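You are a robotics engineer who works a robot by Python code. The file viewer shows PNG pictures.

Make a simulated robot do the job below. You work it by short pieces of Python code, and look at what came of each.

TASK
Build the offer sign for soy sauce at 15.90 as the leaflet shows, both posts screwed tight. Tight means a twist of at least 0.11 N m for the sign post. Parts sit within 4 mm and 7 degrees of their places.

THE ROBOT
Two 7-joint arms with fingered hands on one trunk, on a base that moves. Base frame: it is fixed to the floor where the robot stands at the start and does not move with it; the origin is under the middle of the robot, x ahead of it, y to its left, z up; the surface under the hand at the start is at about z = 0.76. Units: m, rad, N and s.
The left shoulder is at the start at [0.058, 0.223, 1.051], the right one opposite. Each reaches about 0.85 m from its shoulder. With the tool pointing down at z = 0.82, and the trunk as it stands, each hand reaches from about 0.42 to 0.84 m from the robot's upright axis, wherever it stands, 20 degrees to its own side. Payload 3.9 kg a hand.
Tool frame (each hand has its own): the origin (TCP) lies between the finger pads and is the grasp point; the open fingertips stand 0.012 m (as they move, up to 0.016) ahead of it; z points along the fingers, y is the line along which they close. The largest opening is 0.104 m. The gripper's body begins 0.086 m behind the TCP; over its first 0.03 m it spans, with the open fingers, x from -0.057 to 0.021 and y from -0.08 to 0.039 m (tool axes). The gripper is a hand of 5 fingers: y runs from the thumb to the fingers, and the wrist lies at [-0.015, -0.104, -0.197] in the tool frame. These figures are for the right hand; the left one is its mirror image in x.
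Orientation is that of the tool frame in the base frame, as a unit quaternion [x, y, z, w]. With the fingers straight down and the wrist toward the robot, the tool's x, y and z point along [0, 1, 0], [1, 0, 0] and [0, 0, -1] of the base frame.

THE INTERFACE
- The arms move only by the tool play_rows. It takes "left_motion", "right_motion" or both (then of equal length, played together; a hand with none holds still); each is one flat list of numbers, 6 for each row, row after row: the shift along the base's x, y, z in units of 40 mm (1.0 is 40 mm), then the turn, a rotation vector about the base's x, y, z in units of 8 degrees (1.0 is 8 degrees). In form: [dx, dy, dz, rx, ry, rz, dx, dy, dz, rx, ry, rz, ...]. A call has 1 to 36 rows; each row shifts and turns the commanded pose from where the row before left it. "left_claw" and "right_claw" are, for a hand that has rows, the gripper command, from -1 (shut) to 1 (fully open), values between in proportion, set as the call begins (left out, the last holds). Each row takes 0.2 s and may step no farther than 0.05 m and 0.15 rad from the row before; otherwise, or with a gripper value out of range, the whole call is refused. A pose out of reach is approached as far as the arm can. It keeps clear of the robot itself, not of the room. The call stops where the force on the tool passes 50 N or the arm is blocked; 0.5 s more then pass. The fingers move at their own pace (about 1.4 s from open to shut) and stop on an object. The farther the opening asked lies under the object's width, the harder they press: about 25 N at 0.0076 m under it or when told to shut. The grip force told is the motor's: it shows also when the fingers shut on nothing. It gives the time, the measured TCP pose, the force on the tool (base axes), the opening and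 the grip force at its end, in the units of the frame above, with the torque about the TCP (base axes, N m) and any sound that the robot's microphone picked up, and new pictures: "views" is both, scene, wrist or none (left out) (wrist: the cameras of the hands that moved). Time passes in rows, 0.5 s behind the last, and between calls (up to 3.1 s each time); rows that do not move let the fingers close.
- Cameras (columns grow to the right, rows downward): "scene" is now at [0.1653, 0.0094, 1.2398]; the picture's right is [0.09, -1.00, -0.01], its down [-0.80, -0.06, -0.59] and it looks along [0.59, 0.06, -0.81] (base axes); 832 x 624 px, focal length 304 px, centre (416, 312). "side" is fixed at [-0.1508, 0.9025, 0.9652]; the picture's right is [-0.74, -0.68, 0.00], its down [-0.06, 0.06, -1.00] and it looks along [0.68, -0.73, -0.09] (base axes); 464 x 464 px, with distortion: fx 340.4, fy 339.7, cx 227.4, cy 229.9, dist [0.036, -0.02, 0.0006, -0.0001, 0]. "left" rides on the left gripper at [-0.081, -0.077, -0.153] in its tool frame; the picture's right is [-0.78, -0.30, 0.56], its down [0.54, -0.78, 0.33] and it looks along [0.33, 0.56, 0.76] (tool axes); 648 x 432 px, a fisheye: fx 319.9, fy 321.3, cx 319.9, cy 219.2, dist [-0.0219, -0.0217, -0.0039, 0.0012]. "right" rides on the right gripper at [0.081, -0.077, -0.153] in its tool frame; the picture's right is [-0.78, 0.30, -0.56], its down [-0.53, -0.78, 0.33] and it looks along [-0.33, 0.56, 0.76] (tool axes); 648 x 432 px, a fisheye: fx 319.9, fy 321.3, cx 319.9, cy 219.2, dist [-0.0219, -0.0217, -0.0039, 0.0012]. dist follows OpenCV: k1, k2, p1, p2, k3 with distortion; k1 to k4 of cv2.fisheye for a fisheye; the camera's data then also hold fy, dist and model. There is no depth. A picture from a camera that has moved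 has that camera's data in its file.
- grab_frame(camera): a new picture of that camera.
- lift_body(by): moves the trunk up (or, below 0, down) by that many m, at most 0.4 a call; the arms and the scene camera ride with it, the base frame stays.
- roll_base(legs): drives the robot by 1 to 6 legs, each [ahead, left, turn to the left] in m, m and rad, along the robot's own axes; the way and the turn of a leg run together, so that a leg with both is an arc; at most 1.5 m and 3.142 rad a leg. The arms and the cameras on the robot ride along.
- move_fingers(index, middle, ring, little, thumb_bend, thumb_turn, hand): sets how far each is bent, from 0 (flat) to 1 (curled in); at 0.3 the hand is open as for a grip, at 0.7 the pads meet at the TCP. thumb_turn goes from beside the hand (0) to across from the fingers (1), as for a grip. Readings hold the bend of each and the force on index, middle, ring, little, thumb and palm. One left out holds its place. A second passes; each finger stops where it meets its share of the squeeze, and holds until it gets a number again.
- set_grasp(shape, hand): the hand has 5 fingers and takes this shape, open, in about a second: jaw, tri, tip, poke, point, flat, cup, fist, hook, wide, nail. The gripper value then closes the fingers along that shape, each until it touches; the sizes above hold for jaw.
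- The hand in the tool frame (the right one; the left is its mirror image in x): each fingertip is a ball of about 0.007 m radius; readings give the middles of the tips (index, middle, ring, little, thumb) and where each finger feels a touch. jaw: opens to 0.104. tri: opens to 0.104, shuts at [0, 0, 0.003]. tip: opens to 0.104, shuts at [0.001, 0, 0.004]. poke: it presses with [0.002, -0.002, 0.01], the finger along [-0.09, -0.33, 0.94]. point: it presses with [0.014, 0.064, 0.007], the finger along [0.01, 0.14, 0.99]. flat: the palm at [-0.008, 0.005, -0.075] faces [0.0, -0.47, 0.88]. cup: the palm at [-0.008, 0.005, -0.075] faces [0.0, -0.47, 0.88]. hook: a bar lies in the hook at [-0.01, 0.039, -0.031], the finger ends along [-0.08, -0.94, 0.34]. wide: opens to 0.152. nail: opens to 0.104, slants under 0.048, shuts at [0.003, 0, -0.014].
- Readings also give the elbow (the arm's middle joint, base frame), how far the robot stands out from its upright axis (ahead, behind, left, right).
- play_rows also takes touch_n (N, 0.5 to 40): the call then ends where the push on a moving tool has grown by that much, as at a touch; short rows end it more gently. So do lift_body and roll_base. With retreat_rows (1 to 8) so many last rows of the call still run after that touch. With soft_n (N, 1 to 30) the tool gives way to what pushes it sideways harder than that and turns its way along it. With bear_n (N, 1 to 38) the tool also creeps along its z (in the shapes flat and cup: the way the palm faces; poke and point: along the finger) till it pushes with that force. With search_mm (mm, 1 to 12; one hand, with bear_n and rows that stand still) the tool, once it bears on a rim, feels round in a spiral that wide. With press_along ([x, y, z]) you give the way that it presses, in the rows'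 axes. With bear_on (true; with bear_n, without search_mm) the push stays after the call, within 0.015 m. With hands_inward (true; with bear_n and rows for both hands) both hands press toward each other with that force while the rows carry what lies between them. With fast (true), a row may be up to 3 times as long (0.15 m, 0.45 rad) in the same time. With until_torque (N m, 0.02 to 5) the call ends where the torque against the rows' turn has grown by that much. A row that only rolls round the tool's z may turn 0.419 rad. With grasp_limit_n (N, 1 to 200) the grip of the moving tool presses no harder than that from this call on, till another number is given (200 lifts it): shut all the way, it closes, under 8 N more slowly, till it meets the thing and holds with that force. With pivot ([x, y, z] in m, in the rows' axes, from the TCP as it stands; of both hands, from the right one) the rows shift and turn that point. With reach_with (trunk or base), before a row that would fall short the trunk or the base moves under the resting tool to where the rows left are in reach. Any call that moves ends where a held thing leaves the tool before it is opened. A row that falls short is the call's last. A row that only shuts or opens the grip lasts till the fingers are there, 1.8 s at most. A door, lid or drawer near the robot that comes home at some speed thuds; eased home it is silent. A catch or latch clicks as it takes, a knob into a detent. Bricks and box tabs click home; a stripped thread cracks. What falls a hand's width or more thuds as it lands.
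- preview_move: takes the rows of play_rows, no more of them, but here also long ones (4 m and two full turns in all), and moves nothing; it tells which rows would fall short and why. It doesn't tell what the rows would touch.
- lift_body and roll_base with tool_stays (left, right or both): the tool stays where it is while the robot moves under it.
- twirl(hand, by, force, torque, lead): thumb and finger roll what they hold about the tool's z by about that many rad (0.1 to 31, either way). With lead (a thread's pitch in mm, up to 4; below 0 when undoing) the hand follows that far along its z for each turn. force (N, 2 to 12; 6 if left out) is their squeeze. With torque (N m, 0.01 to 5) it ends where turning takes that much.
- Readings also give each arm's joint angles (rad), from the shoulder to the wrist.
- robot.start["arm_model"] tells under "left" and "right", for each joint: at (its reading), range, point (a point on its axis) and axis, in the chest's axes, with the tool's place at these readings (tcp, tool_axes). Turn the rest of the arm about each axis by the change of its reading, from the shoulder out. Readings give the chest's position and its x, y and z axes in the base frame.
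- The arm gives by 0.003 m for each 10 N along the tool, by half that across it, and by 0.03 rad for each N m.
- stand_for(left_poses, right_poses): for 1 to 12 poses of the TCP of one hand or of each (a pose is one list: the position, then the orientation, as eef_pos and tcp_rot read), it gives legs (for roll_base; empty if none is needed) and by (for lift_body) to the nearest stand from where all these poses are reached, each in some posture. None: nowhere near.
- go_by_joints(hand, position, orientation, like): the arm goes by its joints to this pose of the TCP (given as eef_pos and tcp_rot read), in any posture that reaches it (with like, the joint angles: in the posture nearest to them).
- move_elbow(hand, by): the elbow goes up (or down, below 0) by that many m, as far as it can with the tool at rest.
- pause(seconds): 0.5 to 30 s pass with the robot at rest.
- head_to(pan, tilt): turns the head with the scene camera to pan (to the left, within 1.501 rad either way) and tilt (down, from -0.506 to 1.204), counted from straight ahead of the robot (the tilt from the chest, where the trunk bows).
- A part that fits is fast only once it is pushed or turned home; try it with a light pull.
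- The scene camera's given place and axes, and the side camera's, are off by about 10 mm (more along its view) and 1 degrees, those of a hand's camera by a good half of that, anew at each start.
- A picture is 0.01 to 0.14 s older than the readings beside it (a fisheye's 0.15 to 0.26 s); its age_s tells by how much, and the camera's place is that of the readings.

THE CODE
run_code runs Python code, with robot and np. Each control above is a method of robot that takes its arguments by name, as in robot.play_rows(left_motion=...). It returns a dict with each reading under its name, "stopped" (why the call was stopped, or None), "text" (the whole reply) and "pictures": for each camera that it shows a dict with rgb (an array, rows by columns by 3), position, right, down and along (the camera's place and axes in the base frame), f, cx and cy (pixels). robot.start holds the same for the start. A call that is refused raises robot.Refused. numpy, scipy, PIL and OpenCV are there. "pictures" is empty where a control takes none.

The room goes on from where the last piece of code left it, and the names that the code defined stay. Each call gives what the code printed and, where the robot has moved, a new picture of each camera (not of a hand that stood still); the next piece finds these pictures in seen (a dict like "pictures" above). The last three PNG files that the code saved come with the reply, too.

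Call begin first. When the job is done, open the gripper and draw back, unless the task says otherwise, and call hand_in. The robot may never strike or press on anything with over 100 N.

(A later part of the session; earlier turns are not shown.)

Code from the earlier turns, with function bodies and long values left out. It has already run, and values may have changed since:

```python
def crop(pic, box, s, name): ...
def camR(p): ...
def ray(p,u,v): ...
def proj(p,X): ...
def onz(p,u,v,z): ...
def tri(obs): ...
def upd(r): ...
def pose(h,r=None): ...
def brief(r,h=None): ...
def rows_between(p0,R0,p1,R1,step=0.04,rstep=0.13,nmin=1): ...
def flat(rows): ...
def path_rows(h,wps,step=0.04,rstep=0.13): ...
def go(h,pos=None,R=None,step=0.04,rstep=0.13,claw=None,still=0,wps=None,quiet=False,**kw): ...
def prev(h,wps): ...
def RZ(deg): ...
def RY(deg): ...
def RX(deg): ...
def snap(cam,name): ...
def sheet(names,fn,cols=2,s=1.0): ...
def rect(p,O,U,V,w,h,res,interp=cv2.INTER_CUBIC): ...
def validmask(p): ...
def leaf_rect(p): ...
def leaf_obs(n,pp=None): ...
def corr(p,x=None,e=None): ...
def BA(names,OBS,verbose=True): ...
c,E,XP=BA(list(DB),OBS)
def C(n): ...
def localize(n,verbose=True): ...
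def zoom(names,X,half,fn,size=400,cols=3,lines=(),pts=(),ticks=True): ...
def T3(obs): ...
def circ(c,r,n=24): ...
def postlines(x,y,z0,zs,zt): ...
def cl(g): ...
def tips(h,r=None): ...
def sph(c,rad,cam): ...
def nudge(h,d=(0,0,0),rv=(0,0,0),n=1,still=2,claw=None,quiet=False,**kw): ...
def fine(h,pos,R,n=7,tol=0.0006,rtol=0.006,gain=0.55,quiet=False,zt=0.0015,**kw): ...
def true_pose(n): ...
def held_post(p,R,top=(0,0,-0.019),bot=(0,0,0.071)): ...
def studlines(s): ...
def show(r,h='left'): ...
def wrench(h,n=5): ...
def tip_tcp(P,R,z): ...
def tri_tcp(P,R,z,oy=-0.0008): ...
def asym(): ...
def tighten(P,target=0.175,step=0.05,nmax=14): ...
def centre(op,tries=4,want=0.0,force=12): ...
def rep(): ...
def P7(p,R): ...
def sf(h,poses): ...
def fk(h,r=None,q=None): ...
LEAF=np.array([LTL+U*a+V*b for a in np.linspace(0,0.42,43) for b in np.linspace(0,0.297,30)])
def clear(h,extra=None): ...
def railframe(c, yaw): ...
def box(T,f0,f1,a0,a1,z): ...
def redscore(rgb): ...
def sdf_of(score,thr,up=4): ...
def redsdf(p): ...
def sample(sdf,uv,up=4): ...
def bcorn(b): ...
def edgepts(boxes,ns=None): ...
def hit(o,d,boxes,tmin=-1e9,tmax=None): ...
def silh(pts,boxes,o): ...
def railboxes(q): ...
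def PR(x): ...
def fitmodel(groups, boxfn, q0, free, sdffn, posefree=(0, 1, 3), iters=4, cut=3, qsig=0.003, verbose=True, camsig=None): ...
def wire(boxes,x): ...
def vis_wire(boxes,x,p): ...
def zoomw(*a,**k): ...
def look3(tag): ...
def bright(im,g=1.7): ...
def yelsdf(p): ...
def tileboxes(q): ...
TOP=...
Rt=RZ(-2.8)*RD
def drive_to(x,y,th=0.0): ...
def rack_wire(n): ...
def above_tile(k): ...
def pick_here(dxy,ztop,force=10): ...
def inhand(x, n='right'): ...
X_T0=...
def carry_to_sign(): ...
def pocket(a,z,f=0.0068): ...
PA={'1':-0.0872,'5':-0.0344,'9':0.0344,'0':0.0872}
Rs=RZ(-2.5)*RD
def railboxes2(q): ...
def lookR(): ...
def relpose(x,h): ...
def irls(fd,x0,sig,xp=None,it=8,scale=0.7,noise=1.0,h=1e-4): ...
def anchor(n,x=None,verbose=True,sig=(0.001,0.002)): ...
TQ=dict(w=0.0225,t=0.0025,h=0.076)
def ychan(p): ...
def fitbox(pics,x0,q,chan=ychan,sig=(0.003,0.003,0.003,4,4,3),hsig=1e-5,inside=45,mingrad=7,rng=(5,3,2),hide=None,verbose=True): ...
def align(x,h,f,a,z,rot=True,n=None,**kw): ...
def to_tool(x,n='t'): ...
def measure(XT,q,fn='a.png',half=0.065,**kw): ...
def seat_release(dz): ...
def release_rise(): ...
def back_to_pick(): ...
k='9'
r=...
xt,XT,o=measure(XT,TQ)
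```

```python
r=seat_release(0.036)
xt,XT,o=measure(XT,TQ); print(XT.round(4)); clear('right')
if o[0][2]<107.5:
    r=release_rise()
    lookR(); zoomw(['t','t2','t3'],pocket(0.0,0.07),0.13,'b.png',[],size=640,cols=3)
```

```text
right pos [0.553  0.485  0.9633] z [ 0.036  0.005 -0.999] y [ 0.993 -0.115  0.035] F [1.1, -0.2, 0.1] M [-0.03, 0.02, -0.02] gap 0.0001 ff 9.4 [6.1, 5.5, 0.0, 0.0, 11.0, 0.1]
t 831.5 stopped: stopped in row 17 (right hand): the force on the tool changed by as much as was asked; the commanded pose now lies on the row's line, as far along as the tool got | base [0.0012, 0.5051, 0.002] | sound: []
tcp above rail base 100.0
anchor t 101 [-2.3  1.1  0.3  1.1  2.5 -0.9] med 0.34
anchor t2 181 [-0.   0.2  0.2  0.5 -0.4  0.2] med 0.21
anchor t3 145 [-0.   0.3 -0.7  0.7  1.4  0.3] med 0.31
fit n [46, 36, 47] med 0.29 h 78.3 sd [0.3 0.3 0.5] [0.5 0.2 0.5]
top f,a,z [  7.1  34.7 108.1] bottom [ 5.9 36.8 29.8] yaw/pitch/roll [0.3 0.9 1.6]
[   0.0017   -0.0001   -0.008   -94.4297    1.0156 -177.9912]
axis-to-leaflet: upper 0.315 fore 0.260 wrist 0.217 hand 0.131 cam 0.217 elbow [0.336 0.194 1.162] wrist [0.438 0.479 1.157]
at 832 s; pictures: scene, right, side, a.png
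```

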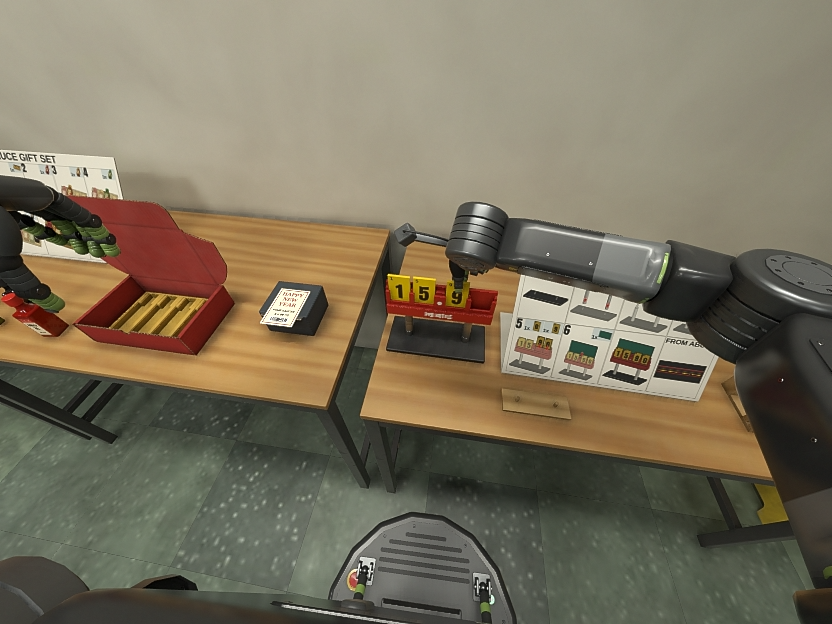

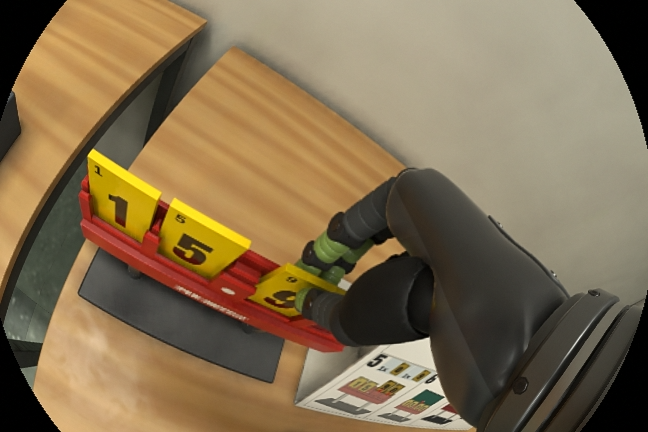

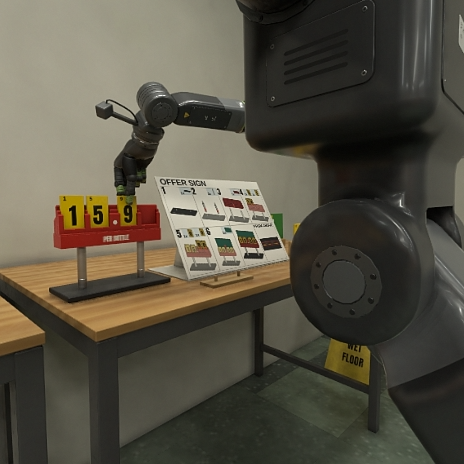

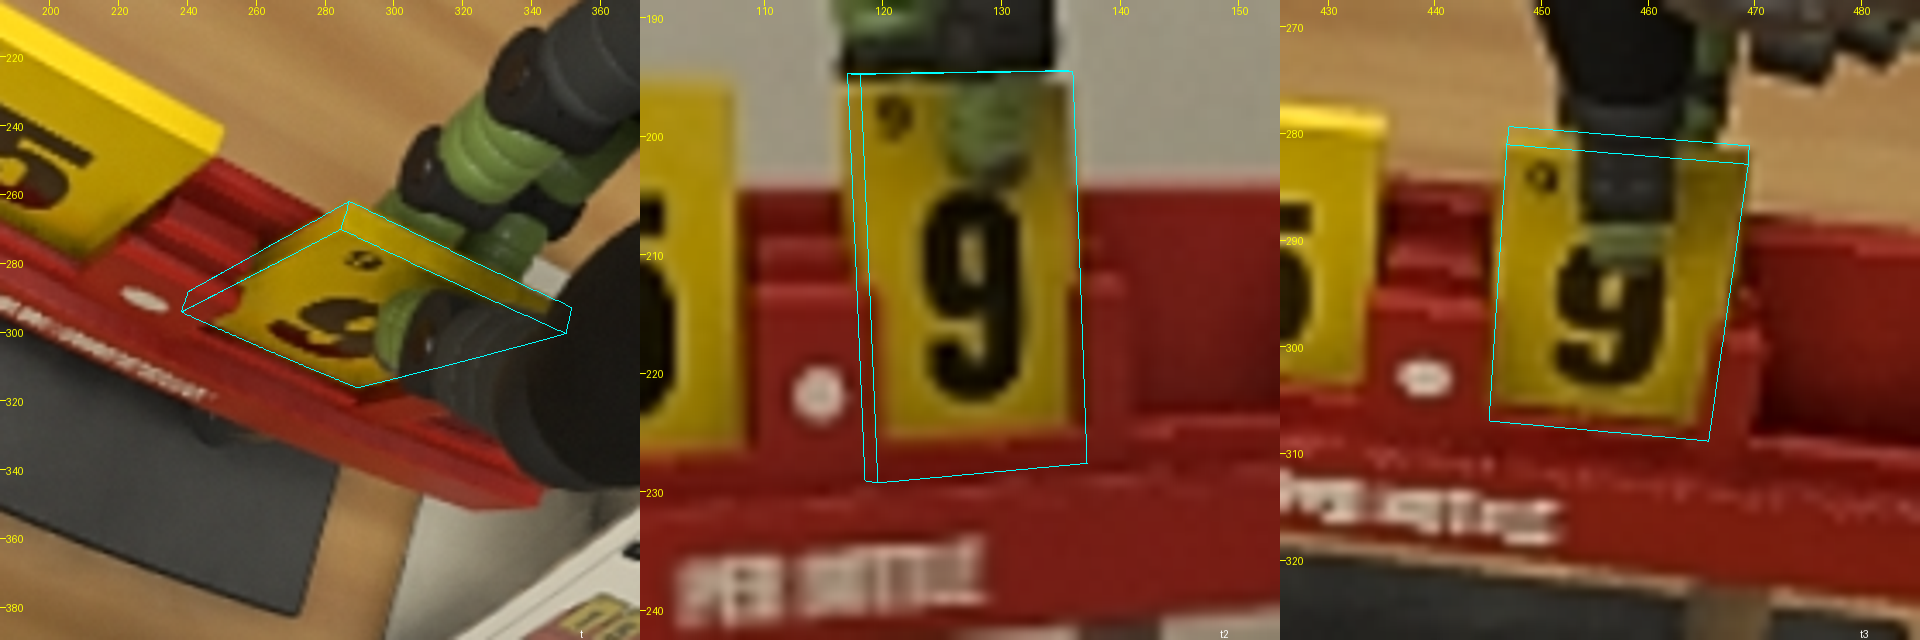

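```python
r=release_rise()
lookR(); zoomw(['t','t2','t3'],pocket(0.0,0.07),0.13,'b.png',[],size=640,cols=3)
```

```text
right pos [0.553  0.4849 0.9637] z [ 0.036  0.005 -0.999] y [ 0.993 -0.115  0.035] F [0.6, 0.6, 0.3] M [-0.05, -0.01, 0.02] gap 0.0231 ff 0.1 [0.0, 0.0, 0.0, 0.0, 0.0, 0.1]
t 833.5 stopped: None | base [0.0012, 0.5051, 0.002] | sound: []
right pos [0.5516 0.4865 1.0341] z [ 0.036  0.005 -0.999] y [ 0.993 -0.115  0.035] F [0.5, 0.1, 0.1] M [0.01, -0.02, 0.02] gap 0.0231 ff 0.1 [0.0, 0.1, 0.0, 0.0, 0.1, 0.0]
t 837.0 stopped: None | base [0.0012, 0.5051, 0.002] | sound: []
anchor t 95 [-0.9  0.3  0.   0.5  1.6 -0.4] med 0.45
anchor t2 181 [ 0.   0.1  0.2  0.5 -0.4  0.2] med 0.22
anchor t3 145 [ 0.   0.3 -0.7  0.7  1.4  0.2] med 0.29
at 837 s; pictures: scene, right, side, b.png
```

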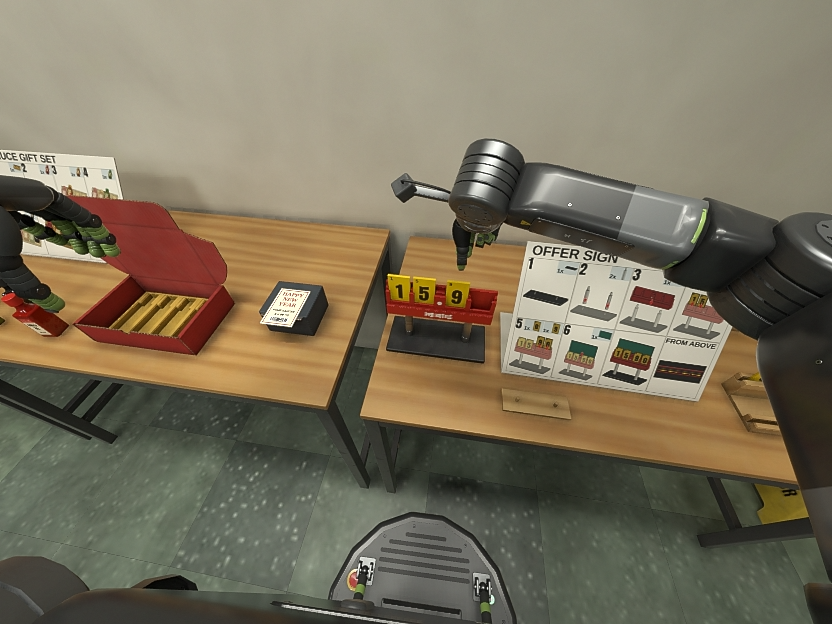

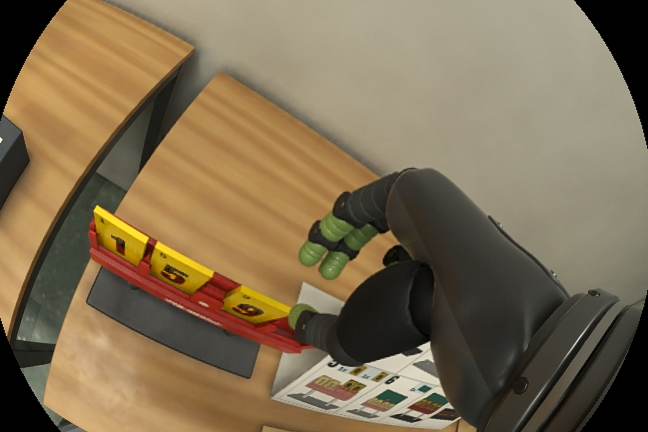

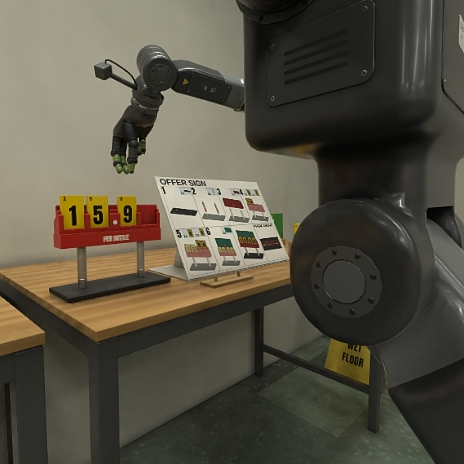

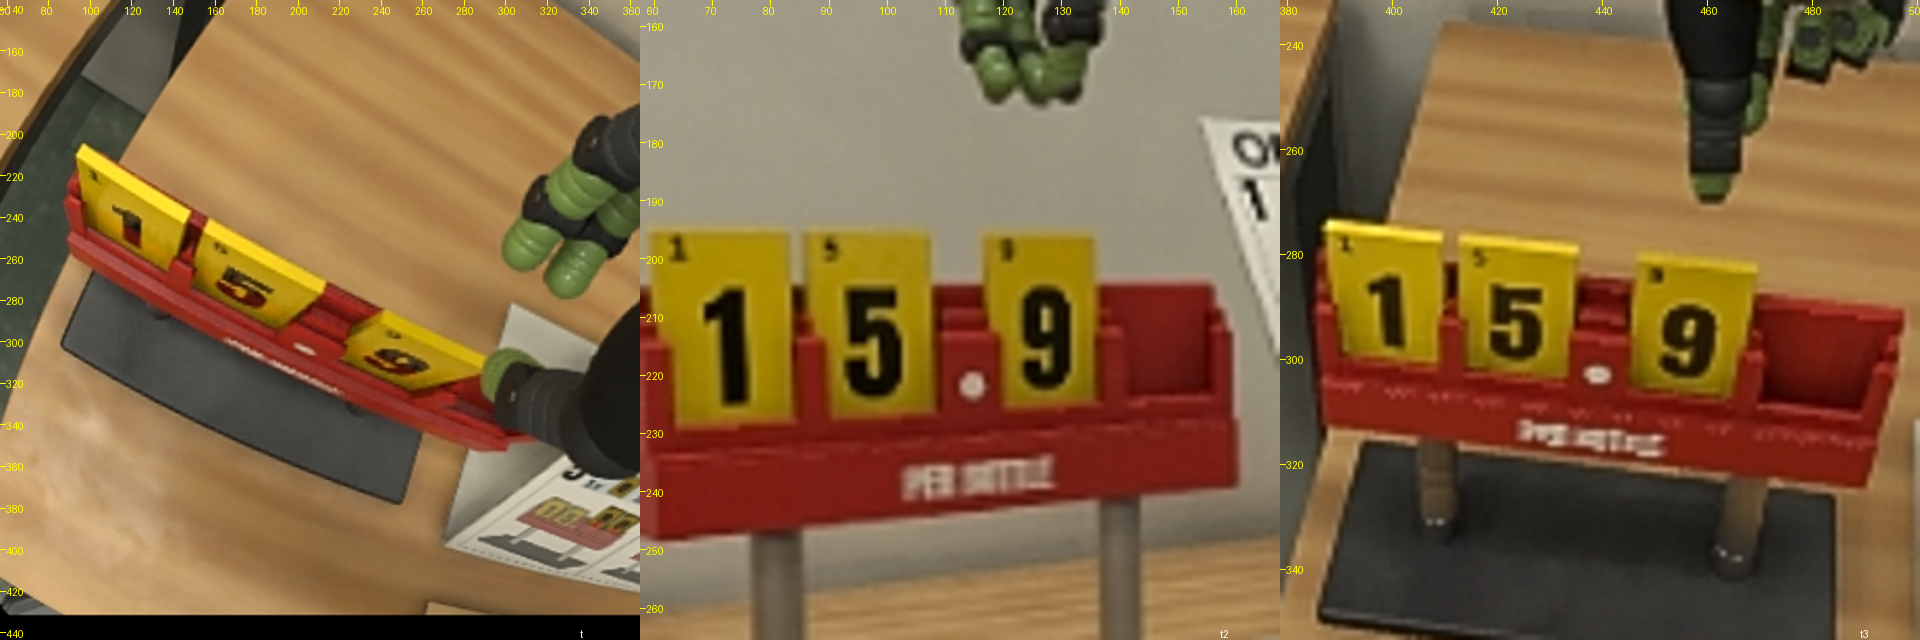

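```python
back_to_pick()
k='0'
r=go('right',[0.44,-0.16,1.03],Rt,step=0.03)
above_tile(k); clear('right')
```

```text
right pos [0.402  0.381  1.0706] z [ 0.     0.006 -1.   ] y [ 0.999 -0.042 -0.   ] F [0.2, 0.5, 0.5] M [0.0, 0.01, 0.01] gap 0.0231 ff 0.0 [0.0, 0.0, 0.0, 0.0, 0.1, 0.1]
t 839.5 stopped: None | base [0.0012, 0.5051, 0.002] | sound: []
axis-to-leaflet: upper 0.392 fore 0.392 wrist 0.362 hand 0.222 cam 0.362 elbow [0.27  0.071 1.215] wrist [0.296 0.368 1.269]
base [-0.004, 0.0315, 0.001] None
right pos [ 0.3993 -0.0962  1.0697] z [ 0.004  0.004 -1.   ] y [ 0.999 -0.047  0.004] F [-0.6, -0.1, 1.1] M [0.02, 0.03, -0.03] gap 0.0231 ff 0.0 [0.0, 0.0, 0.0, 0.1, 0.0, 0.0]
t 843.8 stopped: None | base [-0.004, 0.0312, 0.001] | sound: []
axis-to-leaflet: upper 0.519 fore 0.400 wrist 0.348 hand 0.204 cam 0.344 elbow [ 0.264 -0.404  1.215] wrist [ 0.291 -0.107  1.267]
right pos [ 0.4371 -0.1601  1.0299] z [ 0.002  0.004 -1.   ] y [ 0.999 -0.045  0.001] F [0.9, -0.4, -0.7] M [-0.01, -0.02, 0.02] gap 0.0231 ff 0.0 [0.0, 0.1, 0.0, 0.0, 0.0, 0.0]
t 845.4 stopped: None | base [-0.004, 0.0312, 0.001] | sound: []
right pos [ 0.4932 -0.1647  0.9457] z [-0.003 -0.003 -1.   ] y [ 0.999 -0.045 -0.003] F [0.0, 0.7, -0.1] M [0.01, 0.05, 0.03] gap 0.0279 ff 0.1 [0.1, 0.0, 0.0, 0.1, 0.0, 0.0]
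t 846.7 stopped: None | base [-0.004, 0.0312, 0.001] | sound: []
right pos [ 0.489  -0.1654  0.8992] z [ 0.  0. -1.] y [ 0.999 -0.052  0.   ] F [1.3, -0.4, -0.2] M [0.0, 0.01, 0.0] gap 0.0279 ff 0.0 [0.0, 0.1, 0.0, 0.1, 0.0, 0.0]
t 848.1 stopped: None | base [-0.004, 0.0312, 0.001] | sound: []
elbow [0.2323, -0.4384, 1.1248] [[0.0088, 0.0209, 0.0047], [-0.0079, 0.0208, 0.0039], [-0.0242, -0.007, -0.056], [-0.0355, -0.0076, -0.0621], [0.0011, -0.0215, 0.003]]
t 12 e [0.  0.7 0.3 0.5 0.1 0.6] rms 0.09
[ 0.4891 -0.1646  0.8994] [ 0.4896 -0.1655  0.8764]
axis-to-leaflet: upper 0.532 fore 0.257 wrist 0.214 hand 0.114 cam 0.178 elbow [ 0.229 -0.436  1.128] wrist [ 0.381 -0.176  1.098]
at 848 s; pictures: scene, right, left, side, a.png
```

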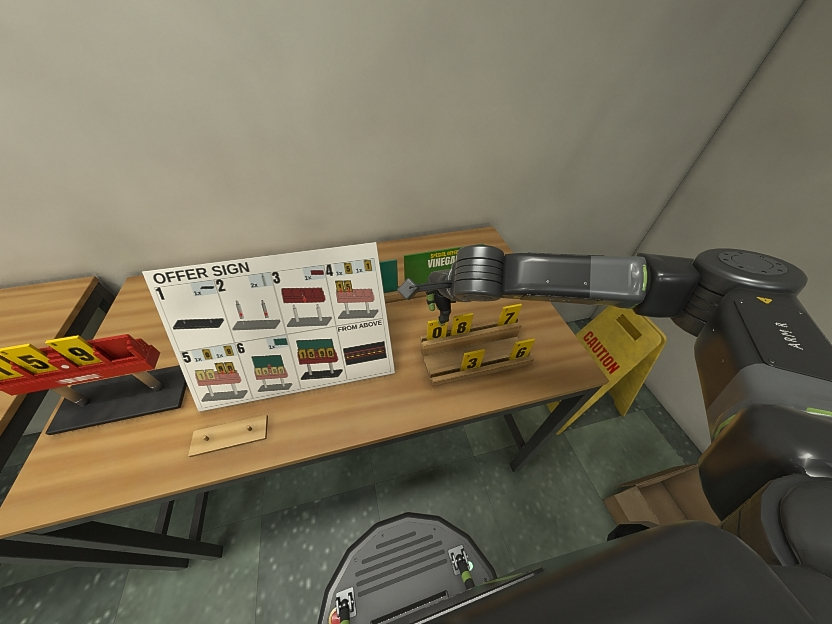

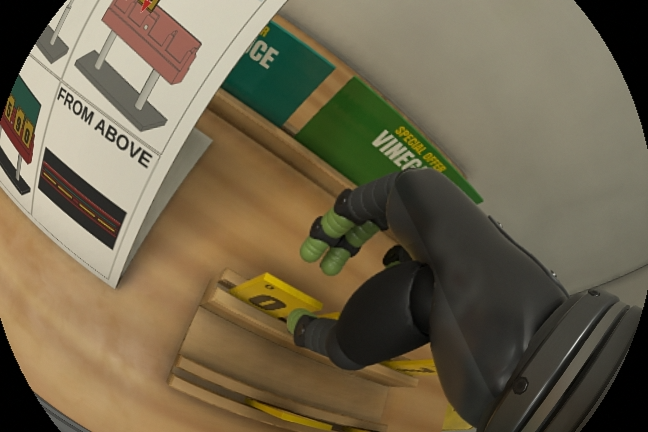

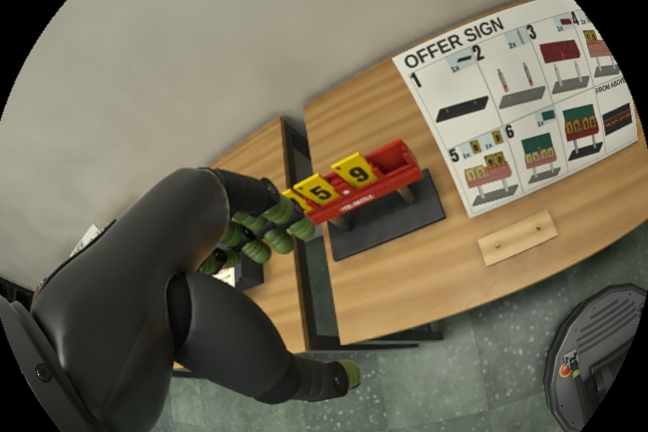

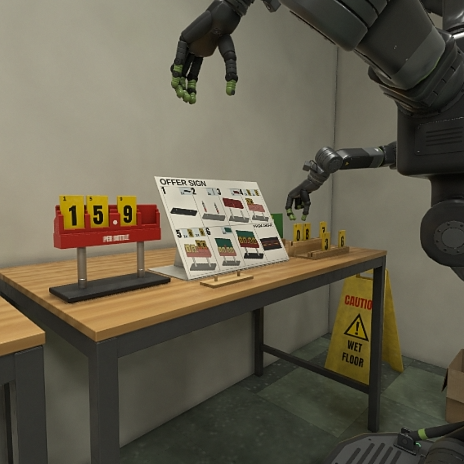

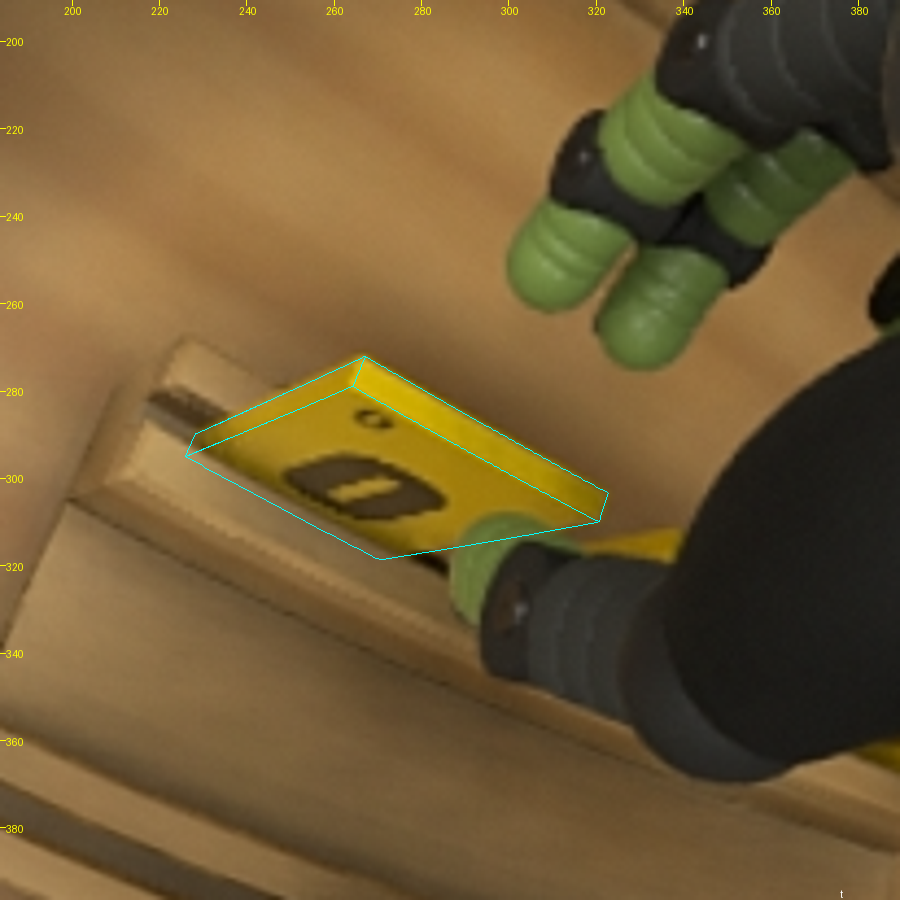

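```python
ok=pick_here((0.0,0.0),TOP[k][2]); print(ok)
snap('right','c0'); E.pop('c0',None); localize('c0')
```

```text
right pos [ 0.488  -0.1658  0.8717] z [ 0.  0. -1.] y [ 0.999 -0.052  0.   ] F [0.2, 0.1, 0.4] M [0.0, -0.01, 0.01] gap 0.0279 ff 0.1 [0.0, 0.0, 0.0, 0.0, 0.0, 0.1]
t 850.1 stopped: None | base [-0.004, 0.0312, 0.001] | sound: []
right pos [ 0.4882 -0.166   0.872 ] z [ 0.  0. -1.] y [ 0.999 -0.052  0.   ] F [0.4, 0.2, 0.8] M [-0.04, -0.01, 0.03] gap 0.0 ff 10.0 [3.4, 7.8, 0.0, 0.0, 10.8, 0.1]
t 852.3 stopped: None | base [-0.004, 0.0312, 0.001] | sound: []
[[0.0088, 0.0068, 0.0034], [-0.0078, 0.0058, 0.0045], [-0.0257, -0.0072, -0.0614], [-0.0356, -0.0077, -0.0662], [-0.0009, -0.0088, 0.0027]] [[0.0091, 0.0019, 0.0046], [-0.009, 0.0027, 0.0047], None, None, [0.0001, -0.0028, 0.0025]] [0.06, 0.02, 0.41]
right pos [ 0.4891 -0.1664  0.9071] z [ 0.  0. -1.] y [ 0.999 -0.054  0.   ] F [-0.5, 0.9, 0.3] M [0.01, -0.01, 0.03] gap 0.0 ff 10.2 [3.9, 6.7, 0.1, 0.0, 10.6, 0.0]
t 854.4 stopped: None | base [-0.004, 0.0312, 0.001] | sound: []
[0.17, -0.14, -0.17]
right pos [ 0.4895 -0.165   0.9657] z [ 0.  0. -1.] y [ 0.999 -0.054  0.   ] F [0.1, 0.2, 0.4] M [-0.04, 0.01, 0.0] gap 0.0 ff 10.2 [4.2, 6.7, 0.1, 0.0, 10.9, 0.0]
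t 856.1 stopped: None | base [-0.004, 0.0312, 0.001] | sound: []
True
c0 21 e [ 0.2 -0.4  0.1 -0.5  0.   0.5] rms 0.05
at 856 s; pictures: scene, right, side
```

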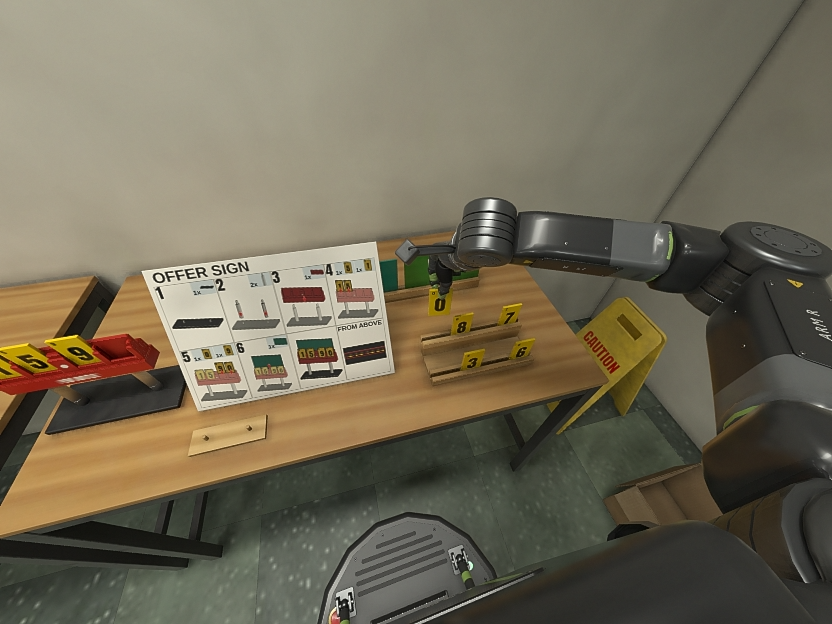

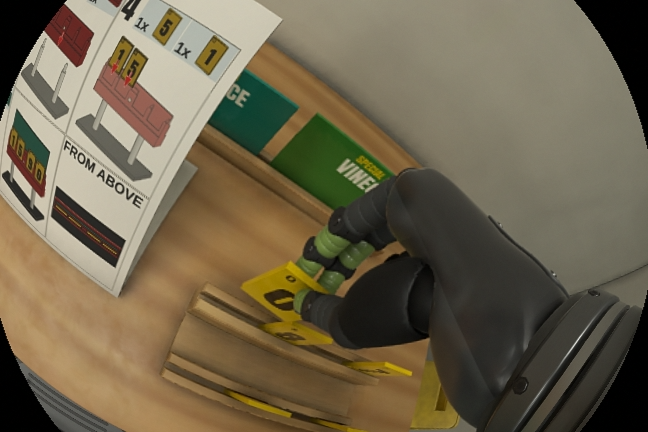

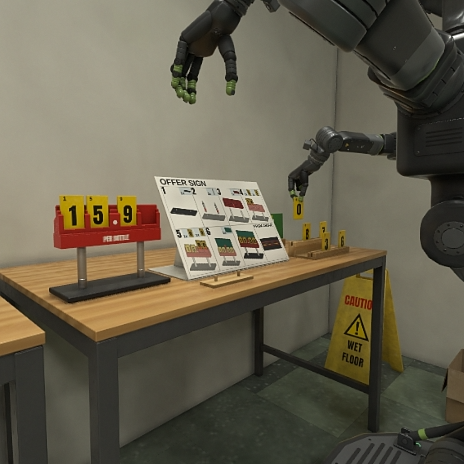

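```python
r=carry_to_sign()
r=go('right',wps=[(pocket(PA[k],0.20,0.09),Rs),(pocket(PA[k],0.178,0.008),Rs)],step=0.025,still=3); clear('right')
xt,XT,o=measure(X_T0+[0,0,0.0,4,0,0],TQ,rng=(7,5,3,2)); print(XT.round(4))
```

```text
right pos [ 0.3992 -0.1212  1.0706] z [ 0.  0. -1.] y [ 0.999 -0.054  0.   ] F [-0.4, -1.0, -0.5] M [0.03, -0.02, 0.03] gap 0.0 ff 9.7 [3.8, 6.8, 0.0, 0.0, 10.5, 0.0]
t 858.2 stopped: None | base [-0.004, 0.0312, 0.001] | sound: []
base [0.0063, 0.5084, 0.007] None
right pos [0.4024 0.3637 1.0727] z [-0.001  0.001 -1.   ] y [ 0.999 -0.044 -0.001] F [-0.2, -0.4, -0.6] M [-0.01, 0.02, 0.04] gap 0.0 ff 10.0 [2.7, 9.0, 0.0, 0.1, 11.9, 0.1]
t 862.6 stopped: None | base [0.0063, 0.5084, 0.007] | sound: []
right pos [0.5493 0.4342 1.0379] z [-0.001  0.001 -1.   ] y [ 0.999 -0.044 -0.001] F [0.0, -0.1, -0.4] M [-0.02, 0.0, -0.04] gap 0.0 ff 10.5 [2.9, 8.3, 0.0, 0.0, 11.2, 0.0]
t 865.6 stopped: None | base [0.0063, 0.5084, 0.007] | sound: []
axis-to-leaflet: upper 0.346 fore 0.292 wrist 0.239 hand 0.109 cam 0.239 elbow [0.319 0.149 1.2  ] wrist [0.442 0.423 1.237]
anchor t 112 [-0.3  1.3 -0.2  1.7  1.3  0.6] med 0.57
anchor t2 177 [ 0.   0.1  0.2  0.5 -0.4  0.2] med 0.22
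anchor t3 146 [ 0.   0.2 -0.8  0.5  1.5  0.2] med 0.27
fit n [59, 76, 72] med 0.14 h 78.3 sd [0.2 0.2 0.3] [0.5 0.2 0.3]
top f,a,z [  9.1  86.5 178.9] bottom [  5.4  87.2 100.7] yaw/pitch/roll [-9.   2.7  0. ]
[   0.0003   -0.0029   -0.0047  -80.9651   -2.9166 -179.8281]
at 866 s; pictures: scene, right, left, side, a.png
```

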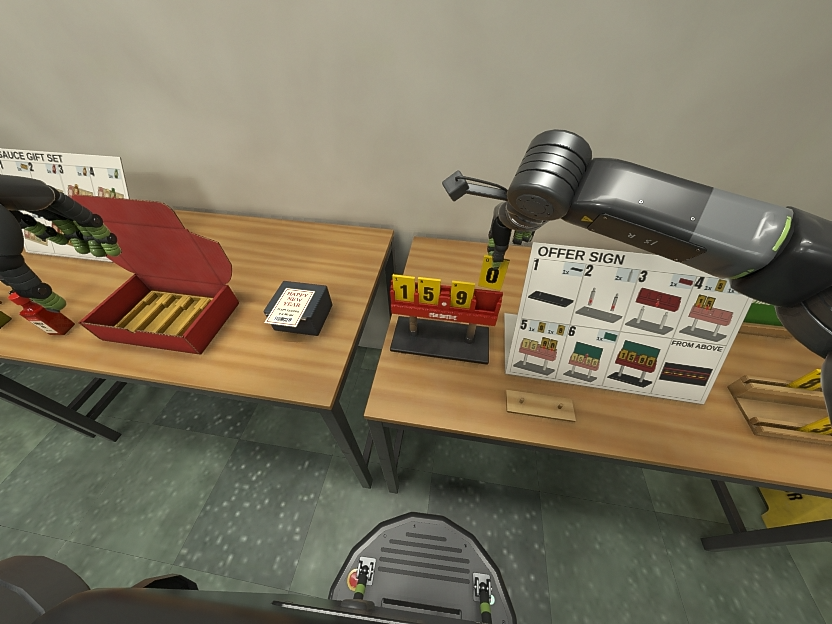

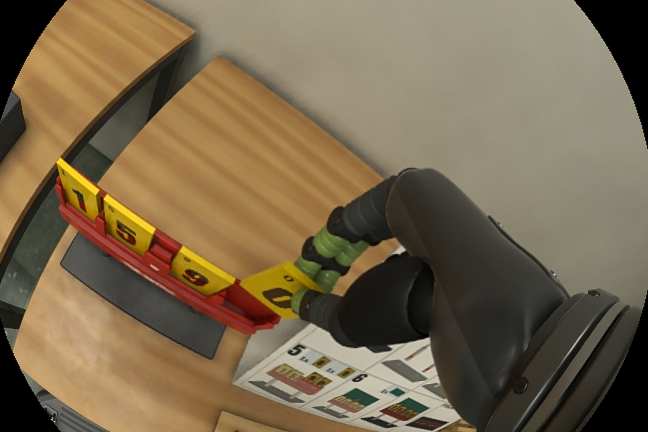

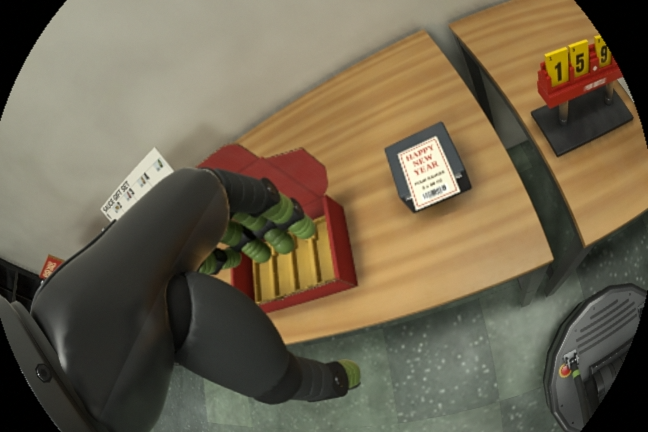

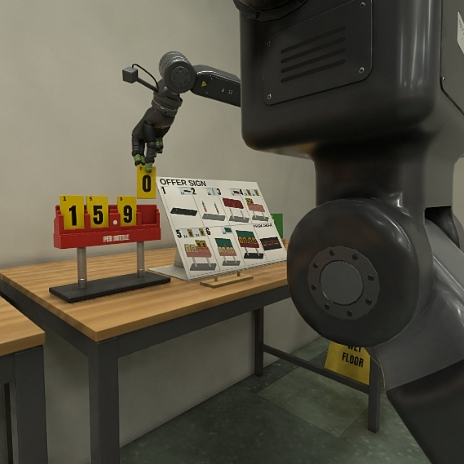

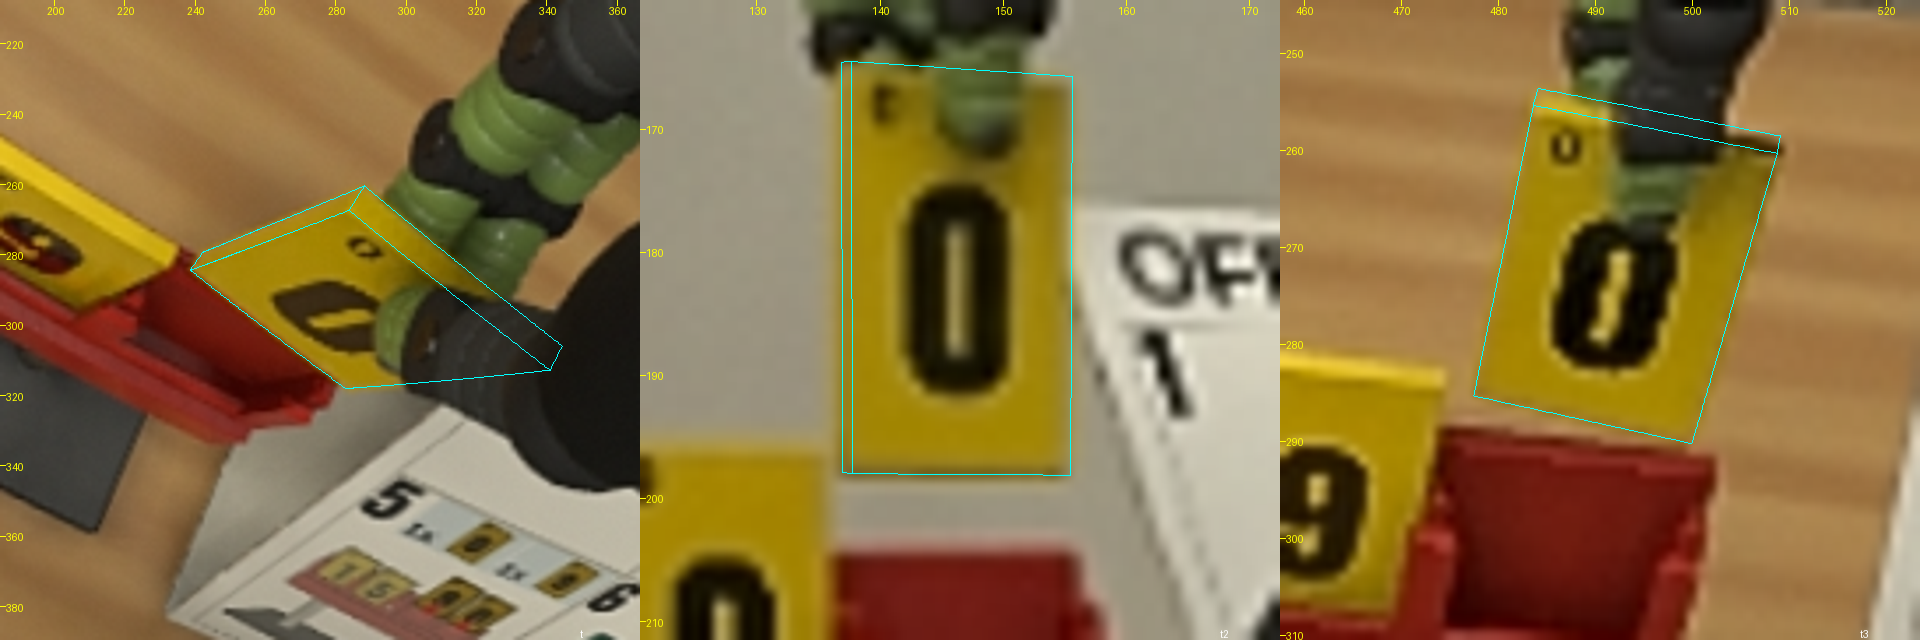

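```python
def handgap(p=None,R=None,h='right',box=((-0.058,-0.068,-0.129),(0.024,0.05,0.011))):
    if p is None: p,R=pose(h)
    L=R.inv().apply(LEAF-p); lo,hi=np.array(box[0]),np.array(box[1])
    d=np.linalg.norm(np.maximum(np.maximum(lo-L,L-hi),0),axis=1); return d.min().round(4)
r=align(xt,TQ['h'],0.009,PA[k],0.089,n=6)
xt,XT,o=measure(XT,TQ); print(XT.round(4))
p,R=pose('right'); print(len(LEAF),handgap(),handgap(p-[0,0,0.062],R)); clear('right')
```

```text
move [ -3.6   0.1 -11.7] turn [0.4 2.7 9. ]
right pos [0.5488 0.4331 1.0273] z [-0.044  0.005 -0.999] y [ 0.993  0.113 -0.043] F [-0.2, 0.0, -0.2] M [0.0, -0.01, -0.02] gap 0.0 ff 10.1 [2.9, 8.3, 0.0, 0.0, 11.1, 0.1]
t 867.4 stopped: None | base [0.0063, 0.5084, 0.007] | sound: []
anchor t 98 [-0.6  0.6 -0.5  0.7  1.4  0.2] med 0.32
anchor t2 181 [-0.   0.2  0.2  0.3 -0.4  0.2] med 0.17
anchor t3 135 [ 0.   0.1 -0.8  0.2  1.4  0.1] med 0.33
fit n [58, 88, 74] med 0.2 h 78.3 sd [0.2 0.3 0.3] [0.5 0.2 0.3]
top f,a,z [ 10.   87.2 168.5] bottom [ 9.3 87.1 90.1] yaw/pitch/roll [-0.6  0.5 -0. ]
[   0.0021   -0.003    -0.005   -80.3602   -3.142  -179.8902]
1290 0.0293 0.0201
axis-to-leaflet: upper 0.346 fore 0.276 wrist 0.224 hand 0.104 cam 0.224 elbow [0.314 0.138 1.192] wrist [0.453 0.405 1.23 ]
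at 867 s; pictures: scene, right, side, a.png
```

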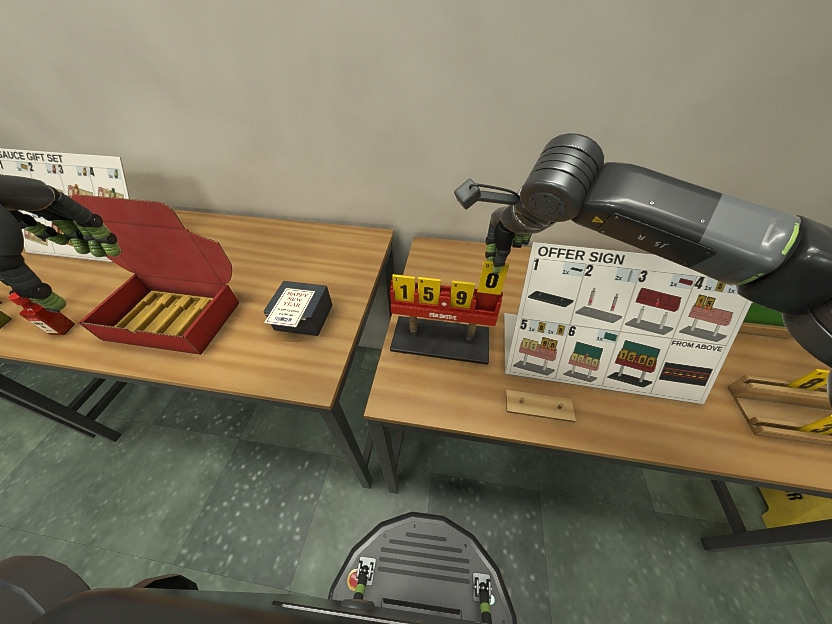

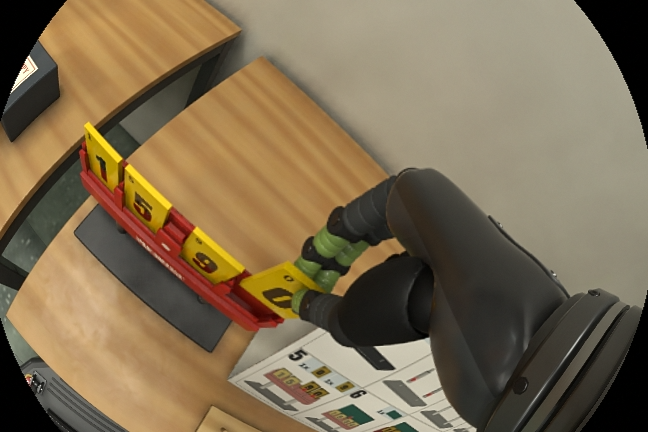

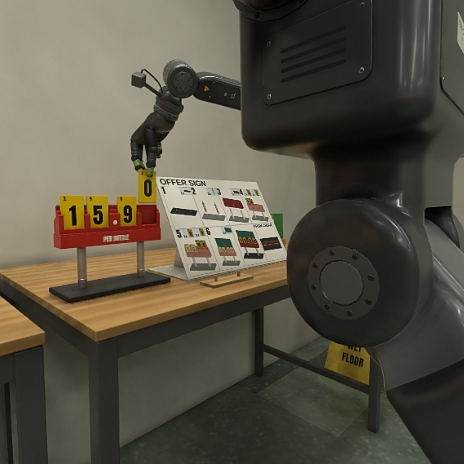

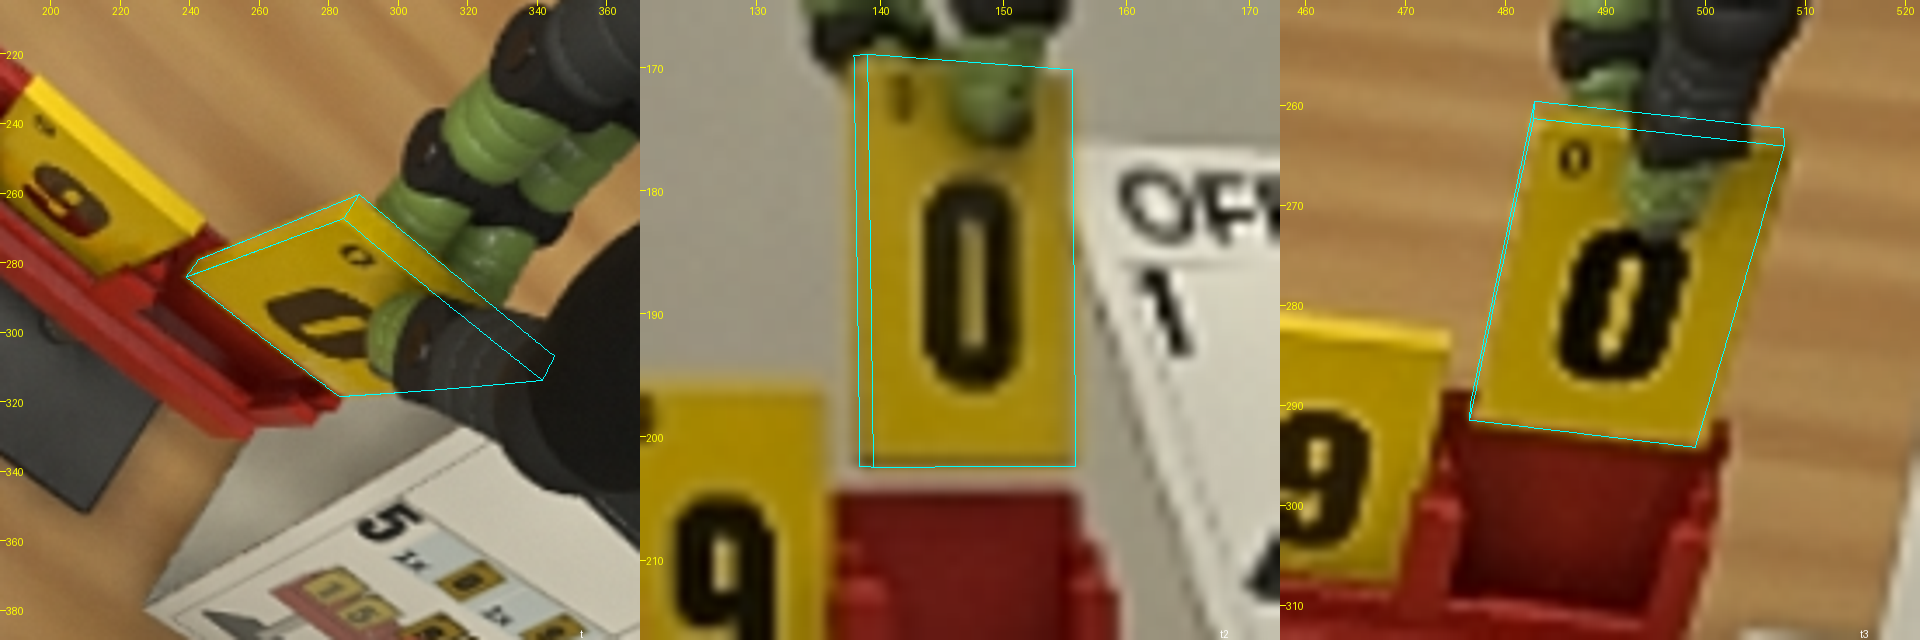

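```python
r=align(xt,TQ['h'],0.0078,PA[k],0.080,touch_n=2)
xt,XT,o=measure(XT,TQ)
if not r['stopped'] and abs(o[1][1]/1000-PA[k])<0.002:
    r=align(xt,TQ['h'],0.0063,PA[k],0.078,rot=False,touch_n=2)
    if not r['stopped']: r=nudge('right',(0,0,-0.02),n=10,touch_n=2)
    xt,XT,o=measure(XT,TQ); print(XT.round(4)); clear('right'); print(handgap())
```

```text
move [  1.5  -0.2 -10.1] turn [-0.   0.5  0.6]
right pos [0.5506 0.4351 1.0181] z [-0.055  0.001 -0.998] y [ 0.991  0.12  -0.055] F [0.6, -0.7, 0.0] M [-0.02, -0.05, 0.01] gap 0.0 ff 10.2 [2.9, 8.2, 0.0, 0.0, 11.1, 0.0]
t 869.0 stopped: None | base [0.0063, 0.5084, 0.007] | sound: []
anchor t 103 [-1.5  0.8 -0.7  0.9  2.4  0.8] med 0.39
anchor t2 181 [-0.2  0.2  0.2 -0.5 -0.5  0.2] med 0.27
anchor t3 136 [ 0.   0.2 -0.7  0.4  1.4  0.3] med 0.31
fit n [58, 89, 75] med 0.22 h 78.3 sd [0.2 0.2 0.3] [0.4 0.2 0.3]
top f,a,z [  8.5  86.5 159.5] bottom [ 8.4 86.7 81.2] yaw/pitch/roll [-0.2  0.   0.1]
move [ 2.1 -0.6 -3.2] turn [0. 0. 0.]
right pos [0.5533 0.4343 1.0148] z [-0.055  0.001 -0.998] y [ 0.991  0.12  -0.055] F [0.1, 0.4, 0.0] M [-0.01, 0.0, -0.02] gap 0.0 ff 10.5 [2.9, 8.2, 0.0, 0.1, 11.1, 0.1]
t 870.2 stopped: None | base [0.0063, 0.5084, 0.007] | sound: []
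right pos [0.5538 0.4348 0.9947] z [-0.052  0.001 -0.999] y [ 0.991  0.121 -0.052] F [-0.2, -0.3, 0.0] M [0.0, -0.01, -0.04] gap 0.0 ff 9.2 [3.7, 7.1, 0.0, 0.0, 10.9, 0.1]
t 872.8 stopped: None | base [0.0063, 0.5084, 0.007] | sound: []
anchor t 105 [-1.   1.  -0.7  1.1  1.8  0.3] med 0.48
anchor t2 156 [-0.1  0.2  0.2 -0.1 -0.5  0.2] med 0.19
anchor t3 134 [ 0.   0.1 -0.8  0.2  1.4  0.1] med 0.34
fit n [52, 68, 73] med 0.22 h 78.3 sd [0.3 0.3 0.4] [0.5 0.2 0.3]
top f,a,z [  5.   87.4 135.5] bottom [ 6.6 88.8 57.2] yaw/pitch/roll [-0.7 -1.2  1. ]
[  -0.0005   -0.0029   -0.0049  -79.8301   -1.9614 -179.0254]
axis-to-leaflet: upper 0.338 fore 0.249 wrist 0.198 hand 0.092 cam 0.198 elbow [0.315 0.14  1.177] wrist [0.46  0.405 1.199]
0.0243
at 873 s; pictures: scene, right, side, a.png
```

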